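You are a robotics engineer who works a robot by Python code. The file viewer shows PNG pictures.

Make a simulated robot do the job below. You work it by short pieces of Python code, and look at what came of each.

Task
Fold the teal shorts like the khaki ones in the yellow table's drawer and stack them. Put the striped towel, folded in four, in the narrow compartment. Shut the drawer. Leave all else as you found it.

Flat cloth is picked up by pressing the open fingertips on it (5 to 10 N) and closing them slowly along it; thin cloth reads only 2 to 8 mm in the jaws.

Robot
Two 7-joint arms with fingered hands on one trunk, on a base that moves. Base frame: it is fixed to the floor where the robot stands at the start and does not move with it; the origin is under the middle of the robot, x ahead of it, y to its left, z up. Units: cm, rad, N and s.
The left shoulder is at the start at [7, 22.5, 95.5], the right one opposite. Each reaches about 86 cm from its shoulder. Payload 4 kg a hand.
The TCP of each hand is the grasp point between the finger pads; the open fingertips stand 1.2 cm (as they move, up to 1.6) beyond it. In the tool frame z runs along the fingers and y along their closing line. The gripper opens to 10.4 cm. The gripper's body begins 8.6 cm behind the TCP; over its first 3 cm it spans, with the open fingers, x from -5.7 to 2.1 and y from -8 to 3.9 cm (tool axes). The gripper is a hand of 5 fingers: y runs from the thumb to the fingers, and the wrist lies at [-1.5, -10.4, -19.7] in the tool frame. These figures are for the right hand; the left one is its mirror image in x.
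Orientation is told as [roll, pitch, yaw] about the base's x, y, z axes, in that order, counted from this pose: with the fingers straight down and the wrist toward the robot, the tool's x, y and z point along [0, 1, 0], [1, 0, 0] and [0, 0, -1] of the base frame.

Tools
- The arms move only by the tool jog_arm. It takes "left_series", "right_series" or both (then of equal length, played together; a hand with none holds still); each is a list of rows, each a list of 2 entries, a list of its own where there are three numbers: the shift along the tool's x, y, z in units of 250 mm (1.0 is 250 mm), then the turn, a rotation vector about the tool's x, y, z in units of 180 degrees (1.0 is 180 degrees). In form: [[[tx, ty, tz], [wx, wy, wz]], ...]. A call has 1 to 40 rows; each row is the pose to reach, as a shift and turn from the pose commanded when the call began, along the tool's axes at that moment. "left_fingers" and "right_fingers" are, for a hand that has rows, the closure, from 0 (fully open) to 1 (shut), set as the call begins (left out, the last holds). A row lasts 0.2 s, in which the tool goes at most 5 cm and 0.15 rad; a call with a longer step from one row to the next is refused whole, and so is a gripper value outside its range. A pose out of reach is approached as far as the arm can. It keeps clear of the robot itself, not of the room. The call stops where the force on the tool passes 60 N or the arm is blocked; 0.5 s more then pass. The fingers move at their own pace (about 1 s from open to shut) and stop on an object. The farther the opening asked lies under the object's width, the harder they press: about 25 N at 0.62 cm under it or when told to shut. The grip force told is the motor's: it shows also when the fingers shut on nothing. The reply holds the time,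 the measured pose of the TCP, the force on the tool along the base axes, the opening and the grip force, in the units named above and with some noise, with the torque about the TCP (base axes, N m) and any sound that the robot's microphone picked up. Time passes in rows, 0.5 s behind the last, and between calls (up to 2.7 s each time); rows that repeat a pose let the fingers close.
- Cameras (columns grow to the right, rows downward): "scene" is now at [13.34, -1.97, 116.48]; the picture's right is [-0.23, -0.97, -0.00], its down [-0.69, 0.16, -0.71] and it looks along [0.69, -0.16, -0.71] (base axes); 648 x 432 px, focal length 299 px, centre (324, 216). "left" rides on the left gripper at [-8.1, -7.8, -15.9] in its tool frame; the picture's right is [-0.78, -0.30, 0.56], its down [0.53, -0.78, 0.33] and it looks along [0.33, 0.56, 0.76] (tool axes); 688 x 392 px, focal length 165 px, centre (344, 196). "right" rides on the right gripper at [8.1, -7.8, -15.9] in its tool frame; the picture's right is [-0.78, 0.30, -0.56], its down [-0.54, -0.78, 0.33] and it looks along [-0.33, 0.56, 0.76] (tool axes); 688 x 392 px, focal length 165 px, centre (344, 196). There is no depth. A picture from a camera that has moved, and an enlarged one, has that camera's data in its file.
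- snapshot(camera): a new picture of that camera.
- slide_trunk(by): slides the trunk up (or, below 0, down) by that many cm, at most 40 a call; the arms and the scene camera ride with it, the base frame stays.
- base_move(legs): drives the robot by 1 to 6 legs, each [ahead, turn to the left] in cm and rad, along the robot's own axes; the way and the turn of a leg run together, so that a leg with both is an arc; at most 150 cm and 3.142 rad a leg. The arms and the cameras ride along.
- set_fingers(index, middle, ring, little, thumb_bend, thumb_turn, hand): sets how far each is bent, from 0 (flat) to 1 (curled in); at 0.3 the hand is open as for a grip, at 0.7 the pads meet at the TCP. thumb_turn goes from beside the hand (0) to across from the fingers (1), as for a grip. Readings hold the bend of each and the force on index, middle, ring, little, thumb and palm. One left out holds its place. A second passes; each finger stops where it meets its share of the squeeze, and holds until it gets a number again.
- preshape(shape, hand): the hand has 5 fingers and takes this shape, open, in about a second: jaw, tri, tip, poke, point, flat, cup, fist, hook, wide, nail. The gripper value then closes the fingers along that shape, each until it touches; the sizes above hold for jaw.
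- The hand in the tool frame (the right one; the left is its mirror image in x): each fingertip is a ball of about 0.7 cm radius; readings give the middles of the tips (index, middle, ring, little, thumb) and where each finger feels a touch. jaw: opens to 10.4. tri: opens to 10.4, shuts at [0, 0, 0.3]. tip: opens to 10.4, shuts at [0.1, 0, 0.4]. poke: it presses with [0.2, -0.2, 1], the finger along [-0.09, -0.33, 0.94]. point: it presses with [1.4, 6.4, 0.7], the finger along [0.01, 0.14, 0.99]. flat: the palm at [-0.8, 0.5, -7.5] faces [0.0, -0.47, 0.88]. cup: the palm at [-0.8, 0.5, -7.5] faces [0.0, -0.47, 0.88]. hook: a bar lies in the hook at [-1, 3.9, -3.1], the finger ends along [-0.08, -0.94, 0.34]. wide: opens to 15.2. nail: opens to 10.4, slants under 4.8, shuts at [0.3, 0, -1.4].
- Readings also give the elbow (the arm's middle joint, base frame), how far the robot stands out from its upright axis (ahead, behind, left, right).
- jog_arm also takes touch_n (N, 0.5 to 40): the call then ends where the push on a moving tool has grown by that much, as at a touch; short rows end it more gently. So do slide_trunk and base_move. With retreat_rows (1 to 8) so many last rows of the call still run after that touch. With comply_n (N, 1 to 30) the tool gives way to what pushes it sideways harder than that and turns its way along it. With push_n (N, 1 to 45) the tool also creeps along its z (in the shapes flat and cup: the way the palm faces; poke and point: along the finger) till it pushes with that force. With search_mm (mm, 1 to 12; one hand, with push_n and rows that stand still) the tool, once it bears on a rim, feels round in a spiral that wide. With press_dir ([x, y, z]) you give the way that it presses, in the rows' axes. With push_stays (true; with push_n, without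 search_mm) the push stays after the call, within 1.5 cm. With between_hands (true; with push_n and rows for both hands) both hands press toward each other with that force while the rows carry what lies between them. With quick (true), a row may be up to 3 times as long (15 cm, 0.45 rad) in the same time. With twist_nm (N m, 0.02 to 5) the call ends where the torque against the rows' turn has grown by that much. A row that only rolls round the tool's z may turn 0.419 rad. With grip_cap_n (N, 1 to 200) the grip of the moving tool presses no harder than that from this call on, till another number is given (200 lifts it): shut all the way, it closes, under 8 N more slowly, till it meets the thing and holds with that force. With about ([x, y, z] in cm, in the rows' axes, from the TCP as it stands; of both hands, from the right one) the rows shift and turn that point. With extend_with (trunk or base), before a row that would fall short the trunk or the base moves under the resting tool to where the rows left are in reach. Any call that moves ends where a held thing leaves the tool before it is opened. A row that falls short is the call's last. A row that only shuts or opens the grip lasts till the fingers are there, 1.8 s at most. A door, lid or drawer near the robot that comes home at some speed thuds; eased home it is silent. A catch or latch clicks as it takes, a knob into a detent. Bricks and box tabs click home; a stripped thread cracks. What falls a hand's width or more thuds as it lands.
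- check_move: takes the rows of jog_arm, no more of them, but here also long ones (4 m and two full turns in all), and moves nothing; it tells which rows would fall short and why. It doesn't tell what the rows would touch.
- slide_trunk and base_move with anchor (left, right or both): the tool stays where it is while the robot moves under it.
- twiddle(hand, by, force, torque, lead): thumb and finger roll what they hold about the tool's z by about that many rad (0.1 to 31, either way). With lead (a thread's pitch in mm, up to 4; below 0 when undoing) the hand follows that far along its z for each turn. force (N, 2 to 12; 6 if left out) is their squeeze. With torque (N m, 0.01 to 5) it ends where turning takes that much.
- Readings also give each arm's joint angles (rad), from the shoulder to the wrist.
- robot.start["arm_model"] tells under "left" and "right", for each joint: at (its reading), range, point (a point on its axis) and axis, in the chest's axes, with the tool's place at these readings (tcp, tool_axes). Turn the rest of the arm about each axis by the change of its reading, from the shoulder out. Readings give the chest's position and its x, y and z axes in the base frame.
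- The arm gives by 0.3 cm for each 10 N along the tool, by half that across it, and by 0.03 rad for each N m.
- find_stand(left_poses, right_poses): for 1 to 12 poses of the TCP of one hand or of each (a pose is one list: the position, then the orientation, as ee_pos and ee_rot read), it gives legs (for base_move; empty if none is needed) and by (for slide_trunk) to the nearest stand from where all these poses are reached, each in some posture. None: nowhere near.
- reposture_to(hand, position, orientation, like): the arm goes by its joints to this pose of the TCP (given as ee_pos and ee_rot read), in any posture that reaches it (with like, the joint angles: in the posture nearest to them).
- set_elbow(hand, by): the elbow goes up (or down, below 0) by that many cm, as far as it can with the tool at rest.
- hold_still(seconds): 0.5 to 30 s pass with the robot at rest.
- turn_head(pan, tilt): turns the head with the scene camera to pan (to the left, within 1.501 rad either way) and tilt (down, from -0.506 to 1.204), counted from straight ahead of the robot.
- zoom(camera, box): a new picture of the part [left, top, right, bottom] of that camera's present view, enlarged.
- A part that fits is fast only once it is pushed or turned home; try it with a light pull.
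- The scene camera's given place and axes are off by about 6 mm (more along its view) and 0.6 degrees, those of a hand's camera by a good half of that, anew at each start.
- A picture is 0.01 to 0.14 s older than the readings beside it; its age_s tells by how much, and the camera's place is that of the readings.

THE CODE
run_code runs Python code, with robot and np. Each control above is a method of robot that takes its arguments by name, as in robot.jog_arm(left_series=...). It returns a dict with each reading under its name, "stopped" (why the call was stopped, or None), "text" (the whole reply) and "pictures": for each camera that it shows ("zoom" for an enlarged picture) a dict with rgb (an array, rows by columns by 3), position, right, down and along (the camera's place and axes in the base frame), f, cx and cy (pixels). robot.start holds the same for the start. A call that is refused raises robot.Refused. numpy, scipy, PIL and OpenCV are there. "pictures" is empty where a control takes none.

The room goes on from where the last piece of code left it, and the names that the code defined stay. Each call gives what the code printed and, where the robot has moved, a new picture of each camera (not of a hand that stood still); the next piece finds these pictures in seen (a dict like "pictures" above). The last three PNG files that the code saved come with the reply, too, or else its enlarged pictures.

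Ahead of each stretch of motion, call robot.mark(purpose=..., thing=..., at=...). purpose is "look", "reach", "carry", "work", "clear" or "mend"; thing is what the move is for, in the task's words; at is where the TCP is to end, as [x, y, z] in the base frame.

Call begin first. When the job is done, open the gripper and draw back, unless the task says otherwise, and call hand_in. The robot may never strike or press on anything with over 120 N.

Request:
begin()

```text
The code runs in /workdir/runs/start0.
time: 0.0
left_ee_pos: [61.07, 1.22, 98.22]
left_ee_rot: [0.0, -0.001, 0.0]
left_ft_force: [0.4, 0.6, -0.2]
left_torque: [-0.03, 0.0, -0.05]
left_gripper_width: 10.37
left_grasp_force: 0.0
left_shape: jaw
left_bend: [0.3, 0.3, 0.3, 0.3, 0.3, 0.97]
left_finger forces: [0.0, 0.0, 0.1, 0.0, 0.0, 0.0]
left_fingertips: [[-0.57, 5.85, 0.28], [1.14, 5.95, 0.44], [2.81, 6.07, -0.04], [4.25, 5.73, -1.86], [0.01, -5.9, 0.19]]
left_joint angles: [1.522, 0.002, -0.679, 1.328, 0.564, -2.011, 0.738]
left_elbow: [39.81, 21.47, 95.16]
right_ee_pos: [45.9, -40.28, 90.29]
right_ee_rot: [0.0, -0.002, -0.001]
right_ft_force: [0.1, -0.6, -1.2]
right_torque: [-0.02, -0.02, -0.04]
right_gripper_width: 10.35
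right_grasp_force: 0.1
right_shape: jaw
right_bend: [0.3, 0.3, 0.3, 0.3, 0.3, 0.97]
right_finger forces: [0.1, 0.0, 0.1, 0.0, 0.0, 0.1]
right_fingertips: [[0.65, 5.71, 0.24], [-1.09, 5.86, 0.45], [-2.73, 5.95, -0.04], [-4.31, 5.7, -1.93], [0.0, -5.93, 0.23]]
right_joint angles: [0.131, 1.798, 0.197, 2.028, 1.609, -1.192, 0.529]
right_elbow: [7.98, -54.49, 103.81]
trunk travel left (down, up): [-45.0, 49.0]
robot x, y, heading: [-0.02, -0.01, 0.001]
stands out: [68.7, 27.0, 30.8, 61.9]
chest position: [0.0, -0.03, 95.36]
chest axes: [[1.0, 0.0, -0.0002], [0.0, 1.0, 0.0002], [0.0002, -0.0002, 1.0]]
head pan, tilt: [-0.23, 0.785]
at 0 s; pictures: scene, right, left
```

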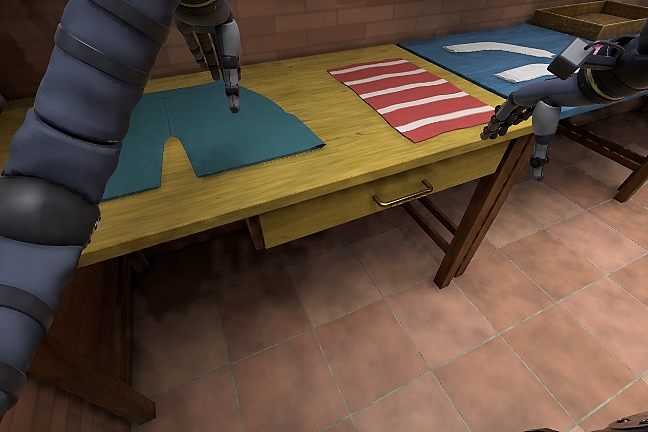

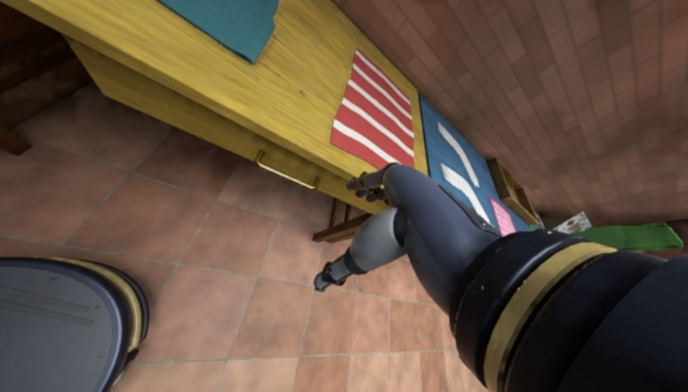

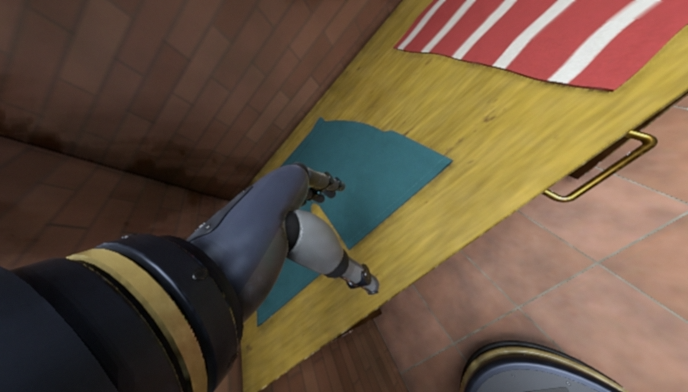

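```python
import numpy as np, json
from PIL import Image
s=robot.start
print(s.keys())
for k,v in s['pictures'].items():
    print(k,{kk:(vv if kk!='rgb' else vv.shape) for kk,vv in v.items()})
print(s['arm_model'])
print([m for m in dir(robot) if not m.startswith('_')])
z=robot.zoom(camera='scene',box=[80,40,380,240])
z2=robot.zoom(camera='scene',box=[300,20,600,220])
z3=robot.zoom(camera='scene',box=[230,110,530,310])
```

```text
dict_keys(['stopped', 'text', 'time', 'left_ee_pos', 'left_ee_rot', 'left_ft_force', 'left_torque', 'left_gripper_width', 'left_grasp_force', 'left_shape', 'left_bend', 'left_finger forces', 'left_fingertips', 'left_joint angles', 'left_elbow', 'right_ee_pos', 'right_ee_rot', 'right_ft_force', 'right_torque', 'right_gripper_width', 'right_grasp_force', 'right_shape', 'right_bend', 'right_finger forces', 'right_fingertips', 'right_joint angles', 'right_elbow', 'trunk travel left (down, up)', 'robot x, y, heading', 'stands out', 'chest position', 'chest axes', 'head pan, tilt', 'pictures', 'arm_model'])
scene {'position': array([ 13.34,  -1.97, 116.48]), 'right': array([-2.284e-01, -9.736e-01, -1.000e-04]), 'down': array([-0.6882,  0.1616, -0.7073]), 'along': array([ 0.6886, -0.1614, -0.7069]), 'f': 298.8, 'cx': 324.0, 'cy': 216.0, 'age_s': 0.037, 'rgb': (432, 648, 3)}
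right {'position': array([ 38.07, -32.02, 106.13]), 'right': array([ 0.297 , -0.7763,  0.5561]), 'down': array([-0.7766, -0.5352, -0.3322]), 'along': array([ 0.5555, -0.3332, -0.7619]), 'f': 164.6, 'cx': 344.0, 'cy': 196.0, 'age_s': 0.031, 'rgb': (392, 688, 3)}
left {'position': array([ 53.15,  -6.87, 114.12]), 'right': array([-0.2947, -0.7765, -0.5569]), 'down': array([-0.7766,  0.5343, -0.3338]), 'along': array([ 0.5568,  0.3342, -0.7605]), 'f': 164.6, 'cx': 344.0, 'cy': 196.0, 'age_s': 0.019, 'rgb': (392, 688, 3)}
{'left': {'at': [1.5214, 0.00175, -0.67911, 1.32767, 0.56304, -2.0101, 0.73845], 'range': [[-1.15192, 2.96706], [-0.40143, 2.56563], [-2.56563, 2.56563], [0.03491, 2.51327], [-2.86234, 2.86234], [-2.00713, 2.00713], [-3.00197, 3.00197]], 'point': [[6.99, 15.52, 0.0], [6.99, 22.52, 0.0], [16.87, 22.54, -0.48], [40.02, 21.32, -0.07], [44.71, 15.59, 6.83], [50.59, 2.75, 22.48], [53.9, 2.75, 18.09]], 'axis': [[0.0, -1.0, 0.0002], [0.0493, 0.0002, 0.9988], [-0.9988, -0.0018, 0.0493], [-0.0295, -0.7782, -0.6273], [-0.2788, 0.6091, -0.7425], [-0.5373, -0.7397, -0.4051], [-0.6019, -0.0002, 0.7986]], 'slides': [False, False, False, False, False, False, False], 'tcp': [61.03, 1.25, 2.76], 'tool_axes': [[-0.0004, 1.0, -0.0001], [1.0, 0.0004, 0.0001], [0.0001, -0.0001, -1.0]]}, 'right': {'at': [0.1309, 1.79786, 0.19757, 2.02755, 1.60989, -1.19154, 0.52918], 'range': [[-1.15192, 2.96706], [-0.40143, 2.56563], [-2.56563, 2.56563], [0.03491, 2.51327], [-2.86234, 2.86234], [-2.00713, 2.00713], [-3.00197, 3.00197]], 'point': [[6.99, -15.48, 0.01], [6.99, -22.48, 0.01], [6.69, -32.13, 2.22], [7.91, -54.55, 8.02], [17.25, -51.6, 10.55], [35.45, -41.7, 14.49], [38.76, -41.71, 10.09]], 'axis': [[0.0, -1.0, 0.0002], [-0.9914, 0.0, -0.1307], [-0.0294, -0.9743, 0.2234], [-0.3194, 0.221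, 0.9215], [0.8631, 0.4694, 0.1866], [0.4035, -0.8629, 0.3044], [0.6019, -0.0003, -0.7986]], 'slides': [False, False, False, False, False, False, False], 'tcp': [45.89, -40.21, -5.24], 'tool_axes': [[-0.0003, 1.0, -0.0006], [1.0, 0.0003, 0.0001], [0.0001, -0.0006, -1.0]]}}
['Refused', 'start']
at 0 s; pictures: 002_zoom.png, 003_zoom.png, 004_zoom.png
```

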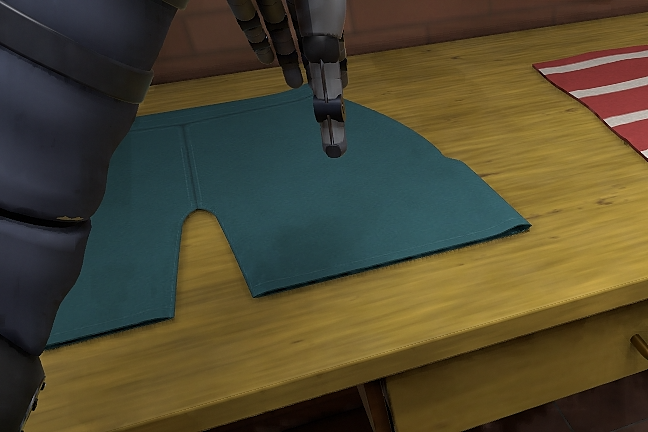

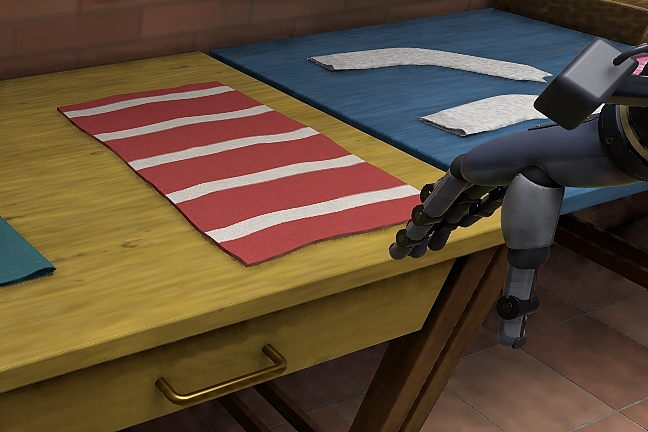

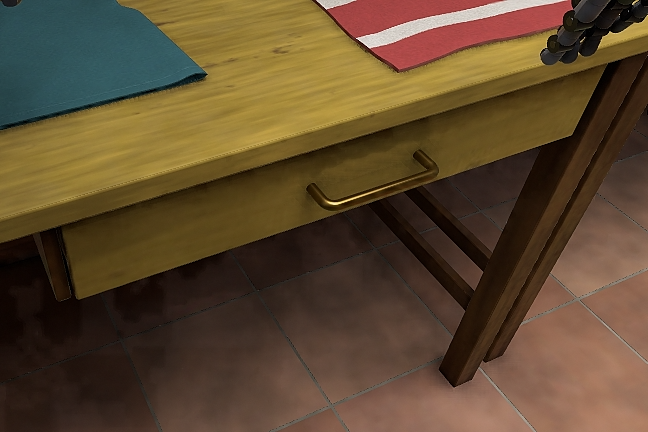

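```python
import cv2
def ray(p,u,v):
    d=np.array(p['along'])+np.array(p['right'])*(u-p['cx'])/p['f']+np.array(p['down'])*(v-p['cy'])/p['f']
    return np.array(p['position'],float),d/np.linalg.norm(d)
def onz(p,u,v,z):
    o,d=ray(p,u,v); return o+d*(z-o[2])/d[2]
def tri(*obs):
    A=np.zeros((3,3));b=np.zeros(3);R=[]
    for p,u,v in obs:
        o,d=ray(p,u,v);M=np.eye(3)-np.outer(d,d);A+=M;b+=M@o;R.append((o,M))
    x=np.linalg.solve(A,b)
    return x.round(2),[round(float(np.linalg.norm(M@(x-o))),2) for o,M in R]
def proj(p,X):
    d=np.array(X,float)-p['position'];z=d@p['along']
    return np.array([p['cx']+p['f']*(d@p['right'])/z,p['cy']+p['f']*(d@p['down'])/z])
P0=s['pictures']
def save(img,name,scale=1):
    im=Image.fromarray(img)
    if scale!=1: im=im.resize((int(im.width*scale),int(im.height*scale)),Image.LANCZOS)
    im.save(name)
zs=z['pictures']['zoom'];zs2=z2['pictures']['zoom'];zs3=z3['pictures']['zoom']
print({k:v for k,v in zs.items() if k!='rgb'})
zl=robot.zoom(camera='left',box=[380,0,688,210])['pictures']['zoom']
zr=robot.zoom(camera='right',box=[200,20,440,220])['pictures']['zoom']
zl2=robot.zoom(camera='left',box=[220,100,480,340])['pictures']['zoom']
print(zl['rgb'].shape,zr['rgb'].shape,zl2['rgb'].shape)
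```

```text
{'position': array([ 13.34,  -1.97, 116.48]), 'right': array([-2.284e-01, -9.736e-01, -1.000e-04]), 'down': array([-0.6882,  0.1616, -0.7073]), 'along': array([ 0.6886, -0.1614, -0.7069]), 'f': 645.5, 'cx': 527.0, 'cy': 380.2, 'age_s': 0.037}
(392, 688, 3) (392, 688, 3) (392, 688, 3)
at 0 s; pictures: 005_zoom.png, 006_zoom.png, 007_zoom.png
```

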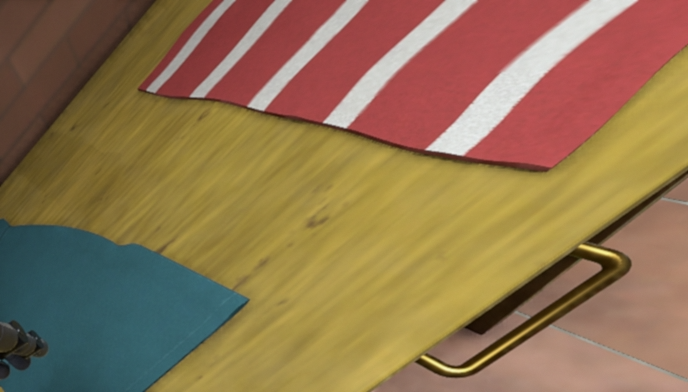

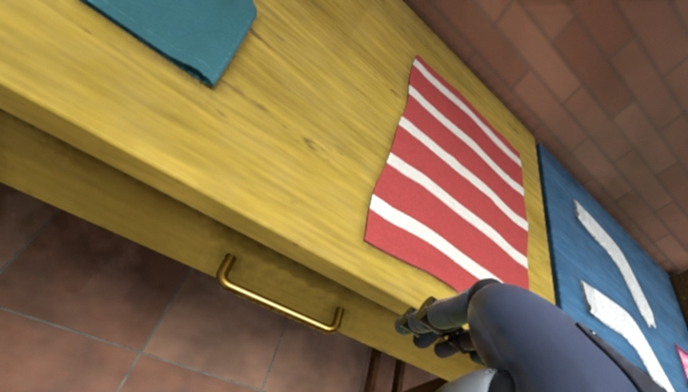

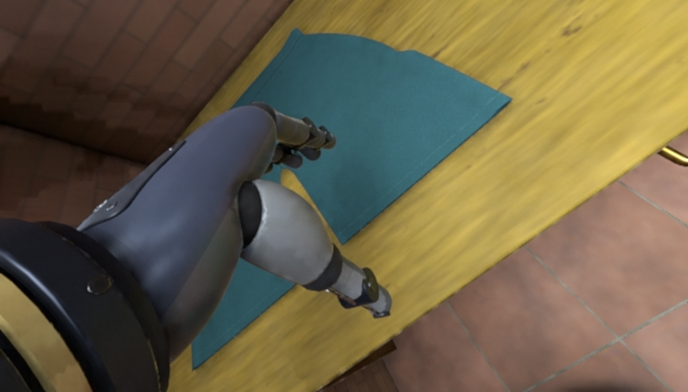

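```python
print('shorts R outer',tri((zs,531,227),(zl,249,299),(zr,213,86)))
print('towel NL',tri((zs2,247,265),(zl,550,168),(zr,364,240)))
print('towel FL',tri((zs2,57,108),(zl,139,89),(zr,417,56)))
print('knot',tri((zs2,128,244),(zl,317,221),(zr,310,144)))
print('handle L mount',tri((zs3,312,188),(zr,231,258)))
print('handle R mount',tri((zs3,418,155),(zr,340,310)))
print('handle L corner',tri((zs3,331,206),(zr,221,281),(zl,454,372)))
print('handle R corner',tri((zs3,434,173),(zr,332,329),(zl,623,264)))
print('shorts R inner',tri((zs,253,296),(zl2,342,243)))
print('shorts waist R',tri((zs,308,84),(zl2,298,28)))
```

```text
shorts R outer (array([ 69.66, -15.78,  81.05]), [0.31, 0.33, 0.14])
towel NL (array([ 66.04, -35.39,  81.1 ]), [0.4, 0.4, 0.02])
towel FL (array([115.17, -26.94,  80.67]), [0.31, 0.25, 0.09])
knot (array([ 73.32, -24.88,  80.73]), [0.35, 0.33, 0.02])
handle L mount (array([ 60.66, -24.86,  71.38]), [0.04, 0.04])
handle R mount (array([ 63.63, -38.62,  70.99]), [0.03, 0.03])
handle L corner (array([ 57.28, -25.81,  71.82]), [0.22, 0.1, 0.31])
handle R corner (array([ 59.65, -38.65,  72.  ]), [0.47, 0.14, 0.43])
shorts R inner (array([64.54, 11.51, 80.52]), [0.02, 0.02])
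shorts waist R (array([120.  ,   6.56,  78.32]), [0.94, 0.94])
at 0 s; pictures: none, as the robot has not moved
```

```python
from PIL import ImageDraw
def ortho(p,z,x0,x1,y0,y1,res=5,F=None,grid=10):
    # picture: up = +x, left = +y ; F: optional (origin(2), angle) frame
    H=int((x1-x0)*res);W=int((y1-y0)*res)
    xs=x1-(np.arange(H)+.5)/res; ys=y1-(np.arange(W)+.5)/res
    X,Y=np.meshgrid(xs,ys,indexing='ij')
    if F is not None:
        o,a=F; X,Y=o[0]+np.cos(a)*X-np.sin(a)*Y,o[1]+np.sin(a)*X+np.cos(a)*Y
    D=np.stack([X,Y,np.full_like(X,z)],-1)-p['position']
    zz=D@p['along']; zz=np.where(zz>1e-3,zz,1e-6)
    u=p['cx']+p['f']*(D@p['right'])/zz; v=p['cy']+p['f']*(D@p['down'])/zz
    im=cv2.remap(p['rgb'],(np.clip(u,-1e4,1e4)-.5).astype(np.float32),(np.clip(v,-1e4,1e4)-.5).astype(np.float32),cv2.INTER_CUBIC)
    return im
def gridim(im,x0,x1,y0,y1,res,grid=10):
    I=Image.fromarray(im).convert('RGB');d=ImageDraw.Draw(I,'RGBA')
    for x in np.arange(np.ceil(x0/grid)*grid,x1+.01,grid):
        r=(x1-x)*res;d.line([(0,r),(I.width,r)],fill=(255,255,255,70));d.text((2,r-11),'%g'%x,fill=(255,255,255,255))
    for y in np.arange(np.ceil(y0/grid)*grid,y1+.01,grid):
        c=(y1-y)*res;d.line([(c,0),(c,I.height)],fill=(255,255,255,70));d.text((c+2,2),'%g'%y,fill=(255,255,255,255))
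    return I
def show(p,z,box,name,res=5,F=None,grid=10):
    gridim(ortho(p,z,*box,res=res,F=F),*box,res,grid).save(name)
box=(30,140,-90,80)
show(P0['scene'],80.7,box,'o1.png');show(P0['left'],80.7,box,'o2.png');show(P0['right'],80.7,box,'o3.png')
```

```text
at 0 s; pictures: o1.png, o2.png, o3.png
```

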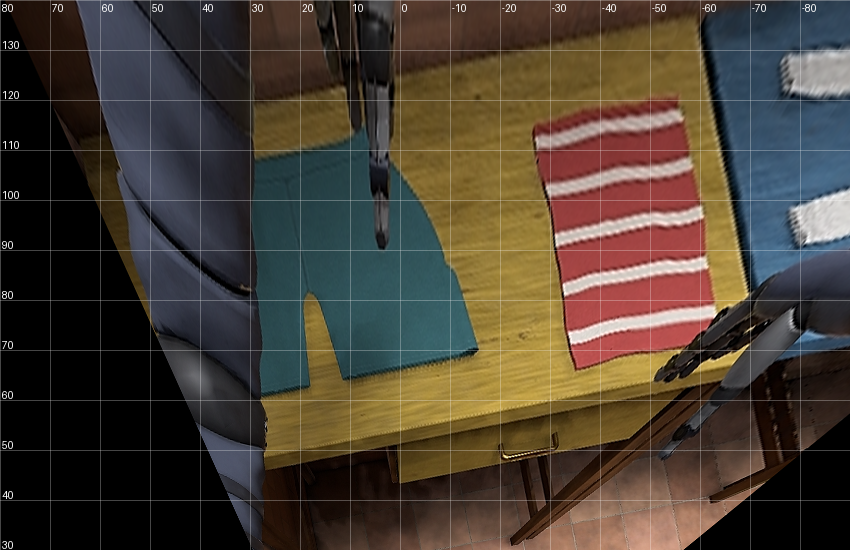

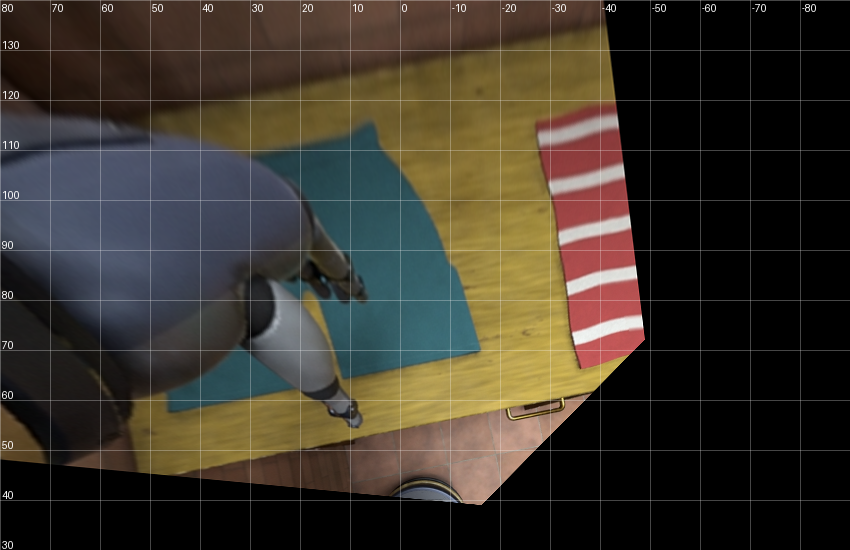

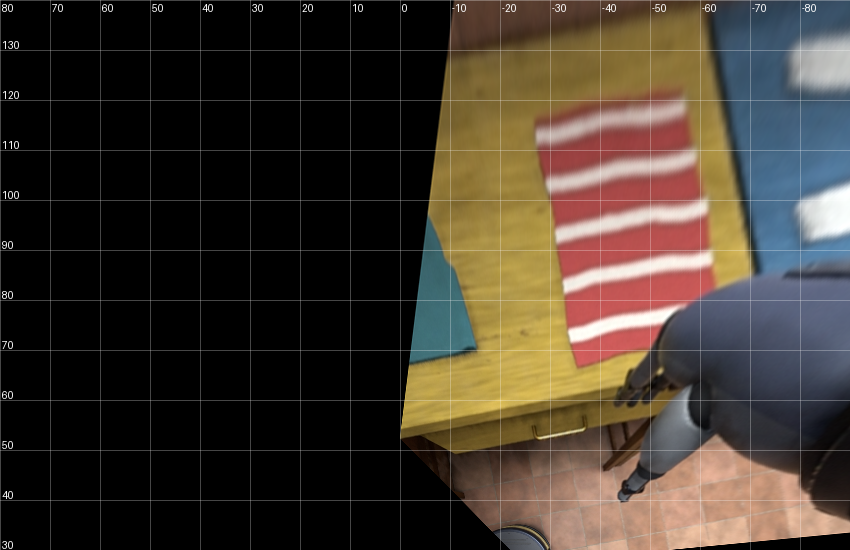

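```python
def edge_pts(p,z,box,res=8):
    im=ortho(p,z,*box,res=res).astype(float)
    yel=(im[...,1]-im[...,2])/(im.sum(-1)+1)
    pts=[]
    for c in range(0,im.shape[1],8):
        col=yel[:,c]>0.13
        idx=np.where(col)[0]
        if len(idx)>10 and col[0]:
            r=np.argmin(col)
            pts.append((box[1]-r/res,box[3]-(c+.5)/res))
    return np.array(pts)
pts=edge_pts(P0['left'],80.5,(40,61,-20,2))
pts2=edge_pts(P0['left'],80.5,(40,56,22,40))
A=np.vstack([pts,pts2]);k=np.polyfit(A[:,1],A[:,0],1);print(k,np.std(np.polyval(k,A[:,1])-A[:,0]),np.arctan(-k[0]))
TA=float(np.arctan(-k[0]))
TO=np.array([k[1]*np.cos(TA)**2,k[1]*np.cos(TA)*np.sin(TA)])
print(TO)
FT=(TO,TA)
def T2B(p):
    p=np.array(p,float);c,s_=np.cos(TA),np.sin(TA)
    q=p.copy();q[...,0]=TO[0]+c*p[...,0]-s_*p[...,1];q[...,1]=TO[1]+s_*p[...,0]+c*p[...,1];return q
def B2T(p):
    p=np.array(p,float);c,s_=np.cos(TA),np.sin(TA)
    q=p.copy();dx=p[...,0]-TO[0];dy=p[...,1]-TO[1];q[...,0]=c*dx+s_*dy;q[...,1]=-s_*dx+c*dy;return q
for n,p in dict(hl=[60.66,-24.86,71.38],hr=[63.63,-38.62,70.99],cl=[57.28,-25.81,71.82],cr=[59.65,-38.65,72.],robot=[0,0,0]).items(): print(n,B2T(p).round(1))
def onTx(p,u,v,tx):
    o,d=ray(p,u,v);n=np.array([np.cos(TA),np.sin(TA),0]);t=(tx+TO@n[:2]-o@n)/(d@n);return B2T(o+t*d).round(1)
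def Tz(p,u,v,z): return B2T(onz(p,u,v,z)).round(1)
print('drawer BL',B2T(tri((zs3,77,299),(P0['right'],106,97))[0]),tri((zs3,77,299),(P0['right'],106,97))[1])
print('drawer BL',onTx(zs3,77,299,3.5),'BR',onTx(zs3,572,135,3.5))
print('top underside',onTx(zs3,62,225,0),onTx(zs3,400,124,0))
print('left foot',Tz(P0['scene'],140,424,0),Tz(P0['scene'],155,417,0),'right leg',Tz(zs3,455,386,0),Tz(zs3,440,371,0))
print('base tip',tri((P0['left'],497,342),(P0['right'],147,310)))
box=(-20,80,-90,60)
show(P0['scene'],80.7,box,'o1.png',res=6,F=FT);show(P0['left'],80.7,box,'o2.png',res=6,F=FT)
show(P0['right'],22,(-40,60,-50,50),'o3.png',res=5)
```

```text
[-0.20074085 54.03824176] 0.0752482032367185 0.19810781243110984
[51.94501913 10.42748721]
hl [  1.6 -36.3  71.4]
hr [  1.8 -50.4  71. ]
cl [ -1.9 -36.6  71.8]
cr [ -2.1 -49.6  72. ]
robot [-53.   0.   0.]
drawer BL [  1.86525131 -10.04099003  65.77      ] [0.17, 0.17]
drawer BL [  3.5 -10.2  64.1] BR [  3.5 -79.7  63.5]
top underside [ 0.  -9.8 78.1] [  0.  -44.7  78.1]
left foot [ 3.6 41.2  0. ] [ 3.6 36.7  0. ] right leg [  2.7 -81.1   0. ] [  6.9 -80.6   0. ]
base tip (array([ -23.06,    8.74, -186.92]), [1.64, 1.64])
at 0 s; pictures: o1.png, o2.png, o3.png
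```

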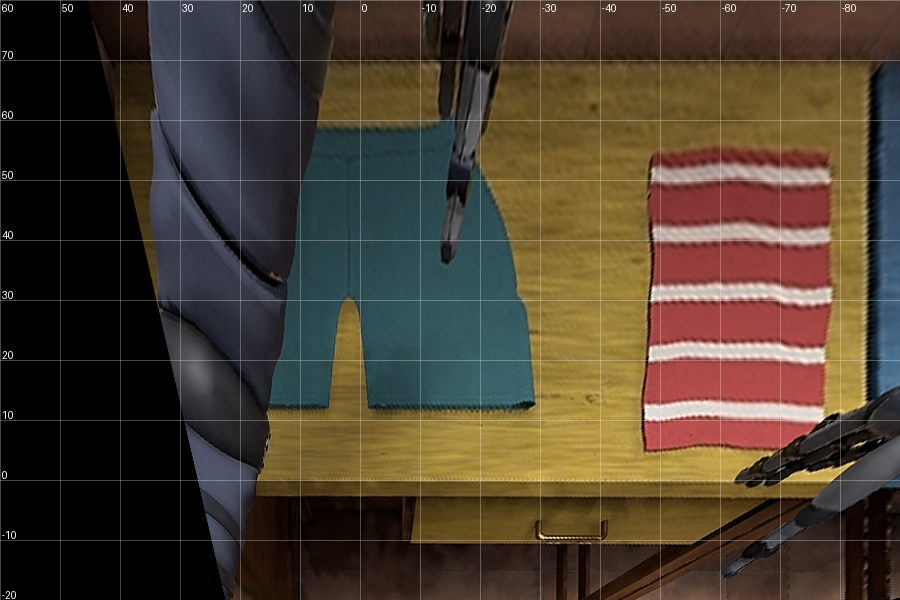

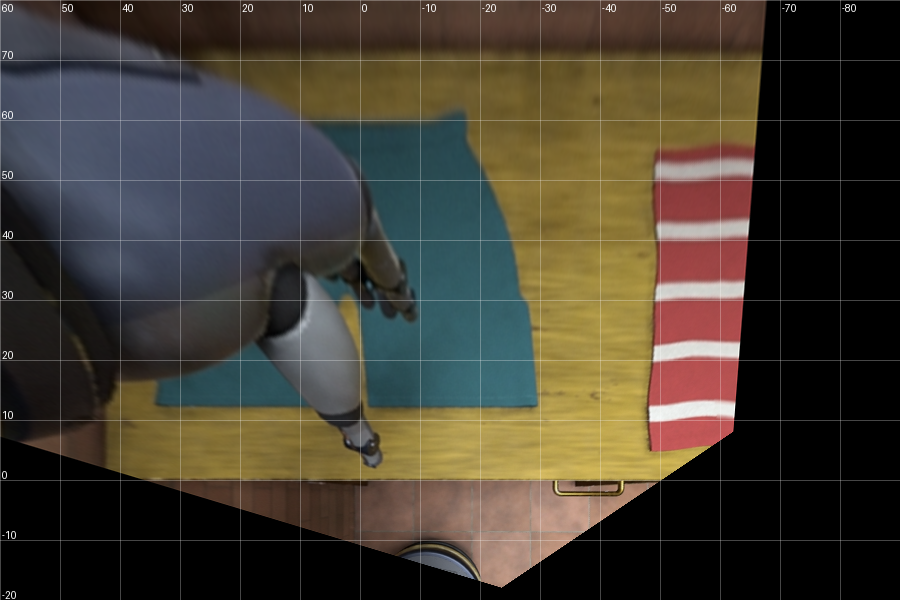

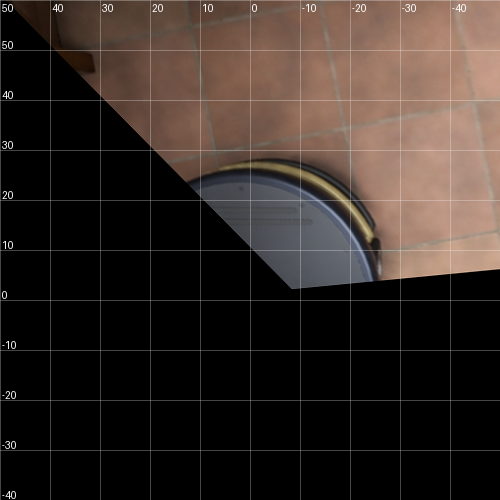

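```python
from scipy.spatial.transform import Rotation as Ro, Slerp
from scipy.interpolate import CubicSpline, PchipInterpolator
R0=np.array([[0,1,0],[1,0,0],[0,0,-1.]]).T
def RB(rpy): return Ro.from_euler('xyz',rpy).as_matrix()@R0
def rpy_of(R): return Ro.from_matrix(R@R0.T).as_euler('xyz')
def Rz(a): return Ro.from_euler('z',a).as_matrix()
def RT(roll=0,pitch=0,yaw=0):  # degrees, in the table frame
    return Rz(TA)@RB(np.radians([roll,pitch,yaw]))
S=dict(s)
def upd(r):
    for k,v in r.items():
        if k!='pictures': S[k]=v
    return r
def pose(h): return np.array(S[h+'_ee_pos'],float),RB(S[h+'_ee_rot'])
def rows_of(h,poses,start=None):
    p0,Rc=start if start is not None else pose(h)
    return [[list(map(float,Rc.T@(p-p0)/25)),list(map(float,Ro.from_matrix(Rc.T@R).as_rotvec()/np.pi))] for p,R in poses]
def dense(start,wps,N=400):
    P=np.array([start[0]]+[w[0] for w in wps]);Rs=Ro.from_matrix([start[1]]+[w[1] for w in wps])
    d=np.maximum(np.linalg.norm(np.diff(P,axis=0),axis=1),(Rs[:-1].inv()*Rs[1:]).magnitude()*25)+1e-4
    t=np.r_[0,np.cumsum(d)];t/=t[-1]
    f=PchipInterpolator(t,P) if len(P)>2 else (lambda u:P[0]+np.outer(u,P[1]-P[0]))
    sl=Slerp(t,Rs)
    return lambda u:(f(np.atleast_1d(u)),sl(np.clip(np.atleast_1d(u),0,1)))
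def plan(paths,v=4.0,w=0.12,ease=True,nmin=1):
    # paths: {hand: waypoints [(posB,R)]}
    fs={h:dense(pose(h),wp) for h,wp in paths.items()}
    u=np.linspace(0,1,401);c=np.zeros(400)
    for h,f in fs.items():
        P,Rs=f(u);c=np.maximum(c,np.maximum(np.linalg.norm(np.diff(P,axis=0),axis=1)/v,(Rs[:-1].inv()*Rs[1:]).magnitude()/w))
    C=np.r_[0,np.cumsum(c+1e-9)];tot=C[-1]
    if ease and tot>2:
        n=int(np.ceil(tot+1.6));st=np.ones(n);st[0]=st[-1]=.45;st[1]=min(st[1],.8);st[-2]=min(st[-2],.8)
    else: n=max(nmin,int(np.ceil(tot)));st=np.ones(n)
    uu=np.interp(np.cumsum(st)/st.sum()*tot,C,u)
    out={}
    for h,f in fs.items():
        P,Rs=f(uu);out[h]=list(zip(P,Rs.as_matrix()))
    return out
def W(x,y,z,roll=0,pitch=0,yaw=0): return T2B([x,y,z]),RT(roll,pitch,yaw)
def brief(r=None):
    if r is not None and r.get('stopped'): print('STOPPED:',r['stopped'])
    for h in('left','right'):
        p,R=pose(h)
        print(h,'T',B2T(p).round(1),'rpy',np.degrees(rpy_of(Rz(-TA)@R)).round(1),'F',S[h+'_ft_force'],'w',S[h+'_gripper_width'],'g',S[h+'_grasp_force'],'ff',S[h+'_finger forces'],'elb',B2T(S[h+'_elbow']).round(0),'q',np.round(S[h+'_joint angles'],2))
    b=S['robot x, y, heading'];print('base T',B2T([b[0],b[1],0])[:2].round(1),round(b[2]-TA,3),'chest z',S['chest position'][2],'t',S['time'])
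    if r is not None:
        for l in r['text'].split('\n'):
            if not any(l.startswith(k) for k in ('left_','right_','time','trunk travel','robot x','stands out','chest','head pan')): print('  >',l)
def go(left=None,right=None,lf=None,rf=None,v=4.0,w=0.12,hold=0,ease=True,check=False,quiet=False,**kw):
    paths={h:wp for h,wp in(('left',left),('right',right)) if wp}
    pl=plan(paths,v,w,ease)
    a={}
    for h,ps in pl.items(): a[h+'_series']=rows_of(h,ps+[ps[-1]]*hold)
    if check:
        r=robot.check_move(**a);print(len(ps),'rows:',r['text']);return r
    if lf is not None:a['left_fingers']=lf
    if rf is not None:a['right_fingers']=rf
    r=upd(robot.jog_arm(**a,**kw))
    if not quiet: brief(r)
    return r
def mark(purpose,thing,atT): robot.mark(purpose=purpose,thing=thing,at=[round(float(x),1) for x in T2B(atT)])
for pit in(-65,-55):
    go(right=[W(-9,-41.7,74.5,0,pit),W(-1.2,-41.7,71.3,0,pit),W(-40,-41.7,71.3,0,pit)],check=True)
```

```text
23 rows: every row is in reach
right fingertips at the last pose, as now bent (base frame): [[23.5, -37.2, 76.4], [23.9, -38.8, 76.5], [23.9, -40.6, 76.6], [22.4, -42.4, 77.3], [18.6, -38.8, 65.9]]
22 rows: every row is in reach
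right fingertips at the last pose, as now bent (base frame): [[24.3, -37.0, 75.9], [24.8, -38.7, 75.9], [24.8, -40.4, 76.1], [23.4, -42.2, 77.1], [17.7, -39.0, 66.4]]
at 0 s; pictures: scene
```

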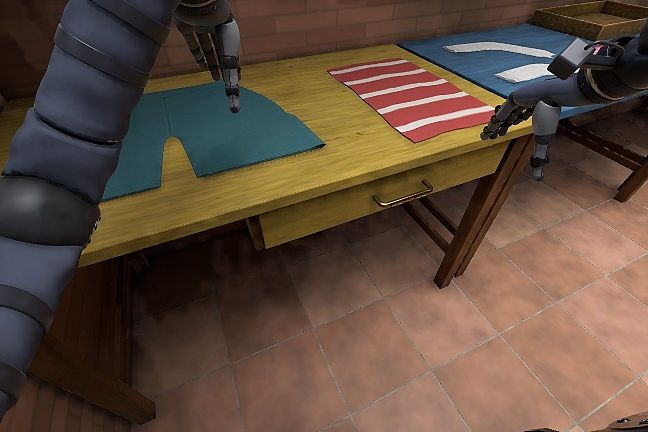

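```python
mark('reach','drawer handle',[-1.2,-41.7,71.4])
r=go(right=[W(-13,-44,79,0,-45),W(-7,-41.7,73,0,-68)],rf=0.5)
print(S['right_fingertips'])
```

```text
left T [  7.1 -10.8  98.2] rpy [  0.   -0.1 -11.4] F [0.2, 0.5, 0.6] w 10.37 g 0.1 ff [0.0, 0.1, 0.0, 0.0, 0.0, 0.0] elb [-10.  13.  95.] q [ 1.52  0.   -0.68  1.33  0.56 -2.01  0.74]
right T [ -7.  -41.6  73. ] rpy [ -0.1 -67.6   0.1] F [0.2, -0.1, -1.3] w 5.09 g 0.1 ff [0.1, 0.0, 0.0, 0.1, 0.0, 0.0] elb [-60. -46.  74.] q [-0.3   0.84 -0.07  1.99  1.22  0.34 -0.47]
base T [-53.  -0.] -0.197 chest z 95.34 t 3.0
  > right joints allow a turn about the tool's z of: [0.175, -4.014]
[[0.7, 3.32, 0.42], [-1.09, 3.28, 0.43], [-2.66, 3.42, 0.0], [-4.23, 3.5, -1.18], [-0.01, -3.29, 0.3]]
at 3 s; pictures: scene, right
```

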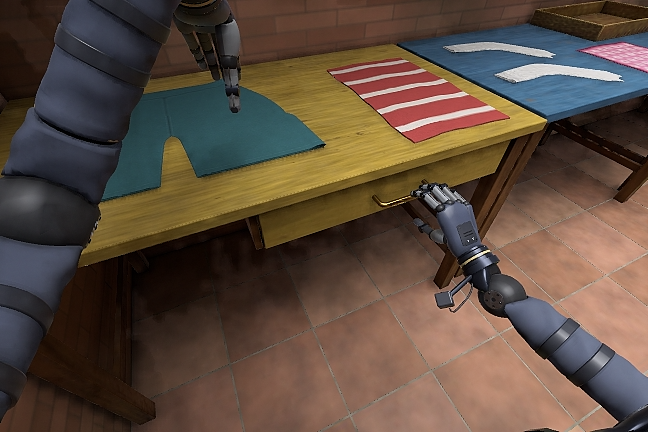

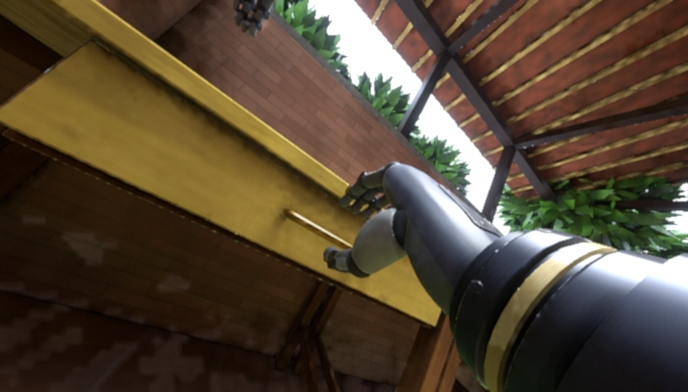

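```python
pr=robot.zoom(camera='right',box=[260,160,400,280])['pictures']['zoom']
print(B2T(pr['position']))
for X in ([-2,-36.6,71.7],[-2,-43,71.7],[1.8,-36.4,71.4]): print(X,proj(pr,T2B(X)))
```

```text
[-24.71540803 -33.51873799  71.59      ]
[-2, -36.6, 71.7] [225.39107435 161.53821544]
[-2, -43, 71.7] [351.37722483 234.27654511]
[1.8, -36.4, 71.4] [208.21723342 159.66185353]
at 3 s; pictures: 013_zoom.png
```

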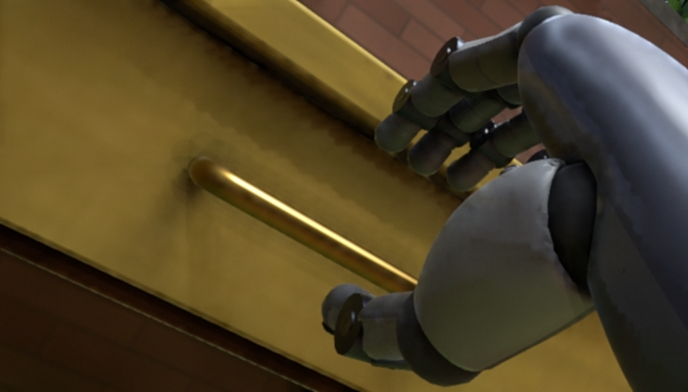

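```python
print(onTx(pr,225,187,-2),onTx(pr,350,258,-2),onTx(pr,202,171,1.8))
x,e=tri((pr,217,182),(zl,454,372),(zs3,331,206),(zr,221,281));print(B2T(x),e)
r=go(right=[W(-1.3,-41.7,70.9,0,-68)],v=2.0,touch_n=8)
```

```text
[ -2.  -37.1  70.8] [ -2.  -43.5  70.8] [  1.8 -36.4  70.8]
[ -1.66623373 -36.77891653  71.16      ] [0.33, 0.46, 0.16, 0.37]
left T [  7.2 -10.8  98.2] rpy [  0.   -0.1 -11.4] F [-0.1, -0.7, -0.7] w 10.37 g 0.0 ff [0.1, 0.0, 0.0, 0.1, 0.0, 0.0] elb [-10.  13.  95.] q [ 1.52  0.   -0.68  1.33  0.56 -2.01  0.74]
right T [ -1.3 -41.7  70.8] rpy [ -0.6 -68.1   0.6] F [-0.1, -0.2, 0.1] w 5.09 g 0.0 ff [0.0, 0.0, 0.0, 0.1, 0.1, 0.0] elb [-54. -46.  72.] q [-0.04  0.8  -0.26  1.8   1.15  0.35 -0.42]
base T [-53.  -0.] -0.197 chest z 95.39 t 5.9
  > right joints allow a turn about the tool's z of: [0.349, -4.189]
at 6 s; pictures: scene, right
```

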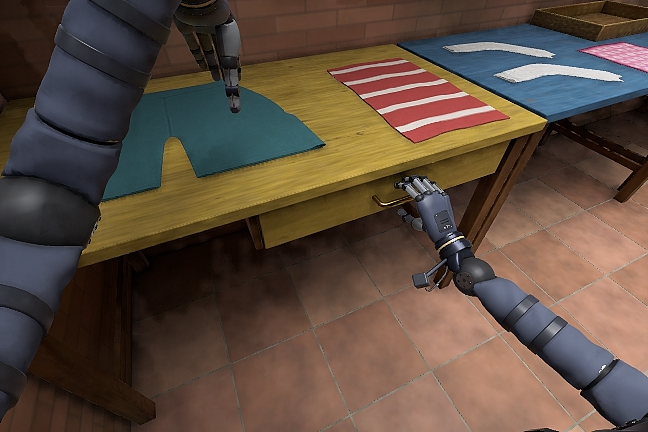

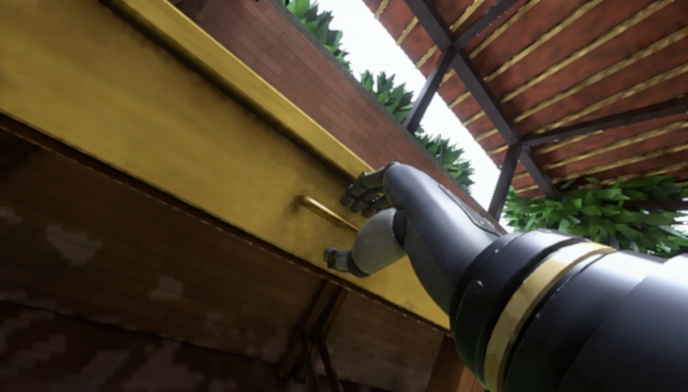

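```python
Z=[[0,0,0],[0,0,0]]
def grip(l=None,r=None,n=1,**kw):
    a={}
    if l is not None: a.update(left_series=[Z]*n,left_fingers=l)
    if r is not None: a.update(right_series=[Z]*n,right_fingers=r)
    rr=upd(robot.jog_arm(**a,**kw));brief(rr);return rr
mark('work','drawer',[-31,-41.7,70.9])
r=grip(r=1.0)
print(S['right_fingertips'])
if S['right_gripper_width']>0.4:
    r=go(right=[W(-31,-41.7,70.9,0,-68)],v=2.2,comply_n=10)
```

```text
left T [  7.2 -10.8  98.2] rpy [  0.   -0.1 -11.4] F [-0.1, -0.1, -0.2] w 10.37 g 0.1 ff [0.1, 0.1, 0.0, 0.0, 0.0, 0.2] elb [-10.  13.  95.] q [ 1.52  0.   -0.68  1.33  0.56 -2.01  0.74]
right T [ -1.3 -41.8  70.8] rpy [ -0.5 -68.2   0.6] F [3.4, 0.9, 1.3] w 0.31 g 24.5 ff [6.1, 2.3, 1.1, 5.2, 11.1, 0.1] elb [-54. -46.  72.] q [-0.04  0.8  -0.26  1.79  1.15  0.36 -0.42]
base T [-53.  -0.] -0.197 chest z 95.39 t 8.4
  > right joints allow a turn about the tool's z of: [0.349, -4.189]
[[0.63, 0.73, 0.38], [-1.04, 0.82, 0.31], [-2.82, 1.04, -0.03], [-4.29, 0.68, -1.14], [0.0, -0.91, 0.33]]
at 8 s; pictures: scene, right
```

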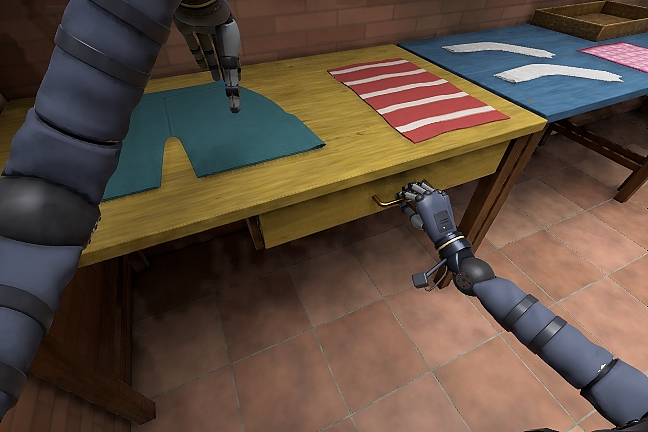

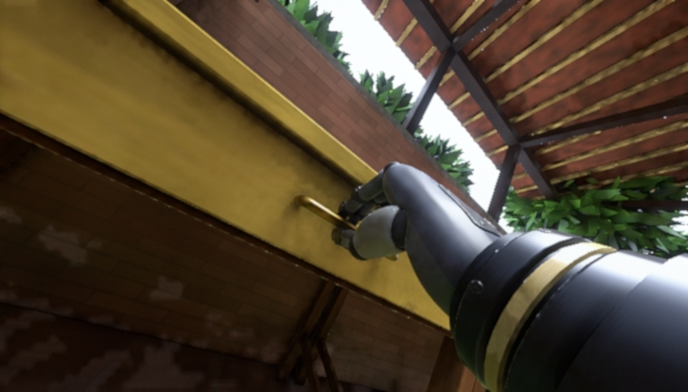

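```python
r=go(right=[W(-31,-41.7,70.8,0,-68)],v=2.2,comply_n=10)
```

```text
left T [  7.3 -10.8  98.2] rpy [ -0.    0.1 -11.4] F [0.8, -0.5, -0.4] w 10.37 g 0.1 ff [0.0, 0.1, 0.0, 0.0, 0.1, 0.0] elb [-10.  13.  95.] q [ 1.52  0.   -0.68  1.33  0.56 -2.01  0.74]
right T [-30.4 -41.7  70.7] rpy [ -1.3 -68.1   1.1] F [12.4, -2.4, 1.7] w 0.2 g 25.1 ff [15.9, 5.3, 2.9, 7.7, 22.0, 0.0] elb [-79. -34.  83.] q [-1.17  0.48  0.48  2.17  0.29  0.74  0.38]
base T [-53.  -0.] -0.197 chest z 95.47 t 12.0
  > right joints allow a turn about the tool's z of: [1.222, -2.618]
at 12 s; pictures: scene, right
```

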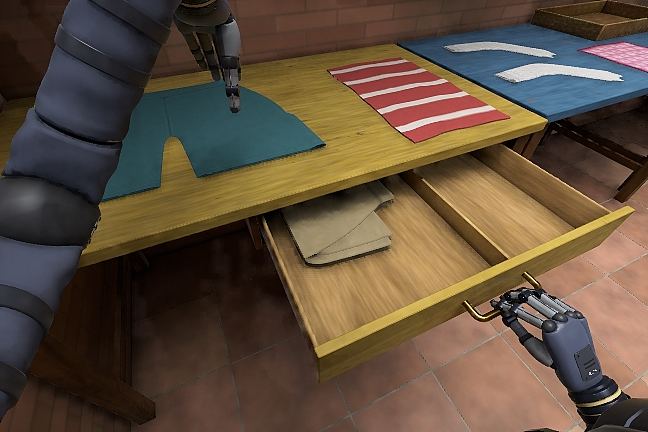

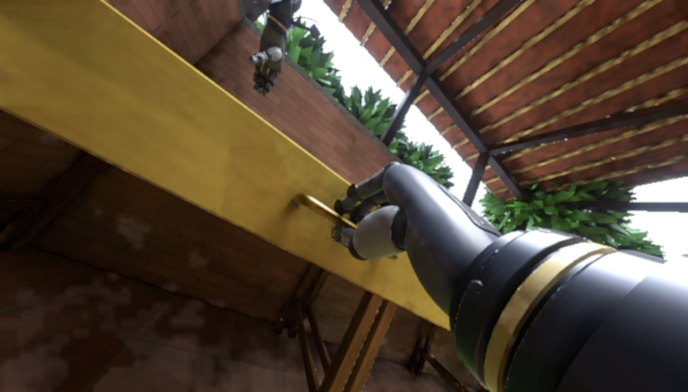

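```python
pk=robot.zoom(camera='scene',box=[260,165,420,272])['pictures']['zoom']
pl_=robot.snapshot(camera='left')['pictures']['left']
save(pk['rgb'],'a.png');save(pl_['rgb'],'b.png')
show(seen['scene'],69,(-40,30,-85,0),'o1.png',res=9,F=FT)
```

```text
at 12 s; pictures: a.png, b.png, o1.png
```

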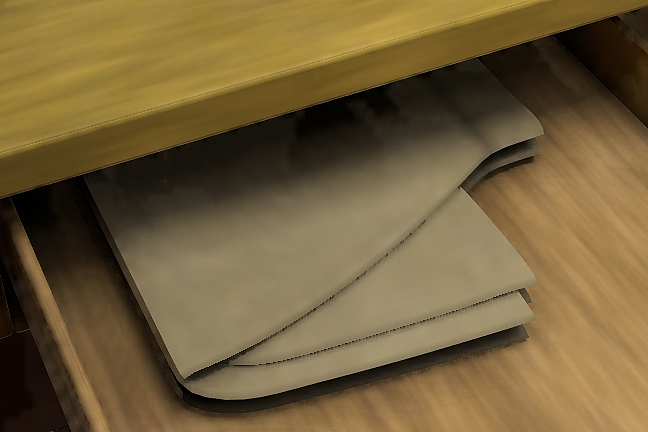

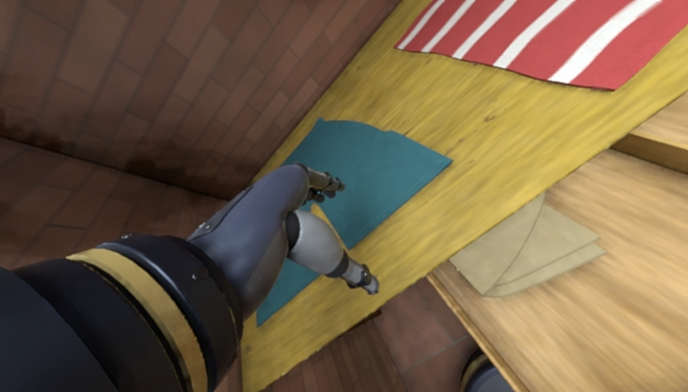

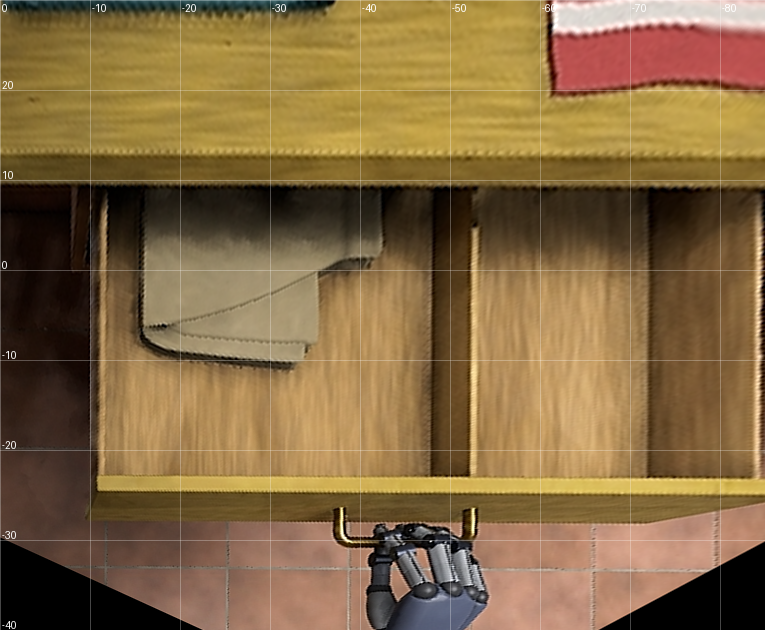

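```python
mark('work','drawer',[-52,-41.7,70.8])
r=upd(robot.base_move(legs=[[-22,0]],anchor='right'));brief(r)
r=go(right=[W(-53,-41.7,70.8,0,-68)],v=2.0,comply_n=10,touch_n=20)
```

```text
left T [-14.3  -6.4  98.1] rpy [  0.    0.1 -11.2] F [0.1, -1.6, 0.4] w 10.37 g 0.0 ff [0.0, 0.0, 0.0, 0.1, 0.1, 0.0] elb [-31.  17.  95.] q [ 1.52  0.   -0.68  1.33  0.56 -2.01  0.74]
right T [-30.6 -41.9  70.7] rpy [ -1.1 -68.1   1.1] F [11.7, -1.3, 1.8] w 0.2 g 25.2 ff [15.1, 5.2, 2.9, 7.7, 21.7, 0.0] elb [-84. -38.  71.] q [-0.37  0.66  0.17  1.88  0.24  0.31  0.44]
base T [-74.7   4.4] -0.195 chest z 95.46 t 17.0
STOPPED: stopped in row 9 (right hand): the force on the tool changed by as much as was asked; the commanded pose now lies on the row's line, as far along as the tool got
left T [-14.3  -6.5  98.1] rpy [  0.    0.1 -11.2] F [0.1, 0.5, 0.2] w 10.37 g 0.0 ff [0.0, 0.1, 0.1, 0.1, 0.0, 0.0] elb [-31.  17.  95.] q [ 1.52  0.   -0.68  1.33  0.56 -2.01  0.74]
right T [-44.7 -41.8  70.6] rpy [ -3.  -67.6   2.2] F [9.8, 1.0, -0.3] w 0.19 g 24.7 ff [14.2, 4.9, 2.8, 6.1, 21.3, 0.0] elb [-95. -34.  77.] q [-0.9   0.59  0.46  2.06  0.25  0.56  0.48]
base T [-74.8   4.4] -0.197 chest z 95.46 t 23.8
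  > right joints allow a turn about the tool's z of: [1.047, -3.316]
  > stopped in row 9 (right hand): the force on the tool changed by as much as was asked; the commanded pose now lies on the row's line, as far along as the tool got
at 24 s; pictures: scene, right, left
```

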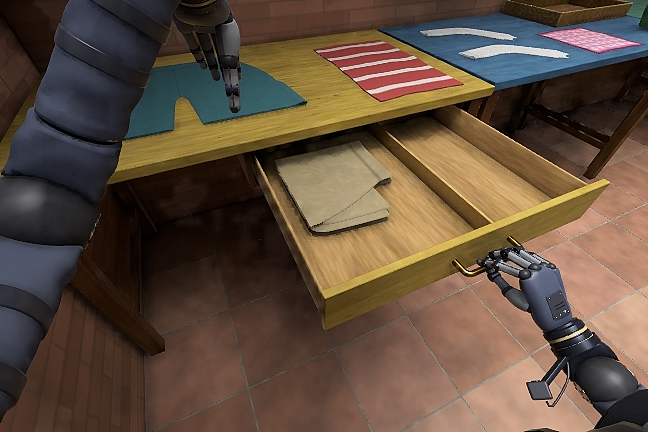

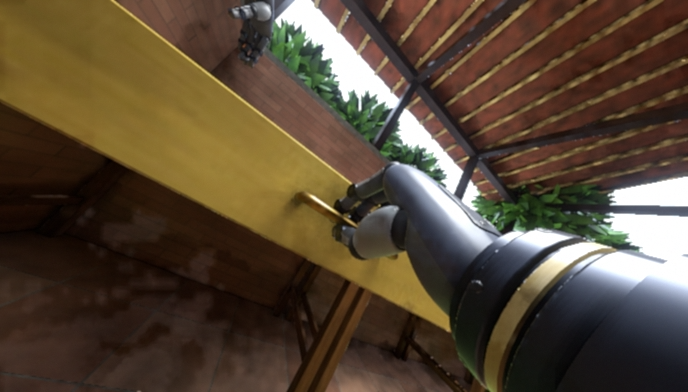

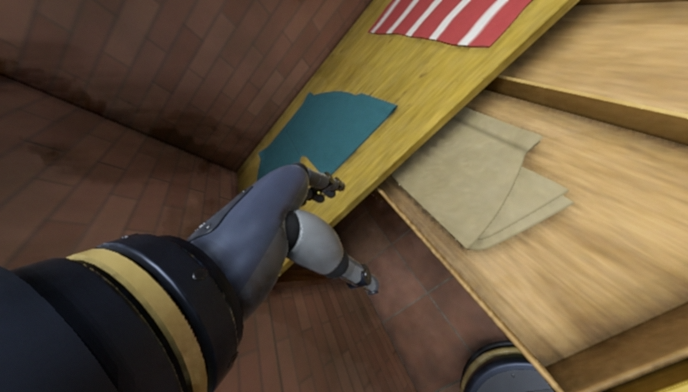

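```python
Pk=dict(seen)
pk=robot.zoom(camera='scene',box=[255,130,420,240])['pictures']['zoom']
pk2=robot.zoom(camera='left',box=[370,100,640,255])['pictures']['zoom']
save(pk['rgb'],'a.png',1.6);save(pk2['rgb'],'b.png',1.6)
show(pk,69,(-30,15,-52,-8),'o1.png',res=18,F=FT,grid=5)
```

```text
at 24 s; pictures: a.png, b.png, o1.png
```

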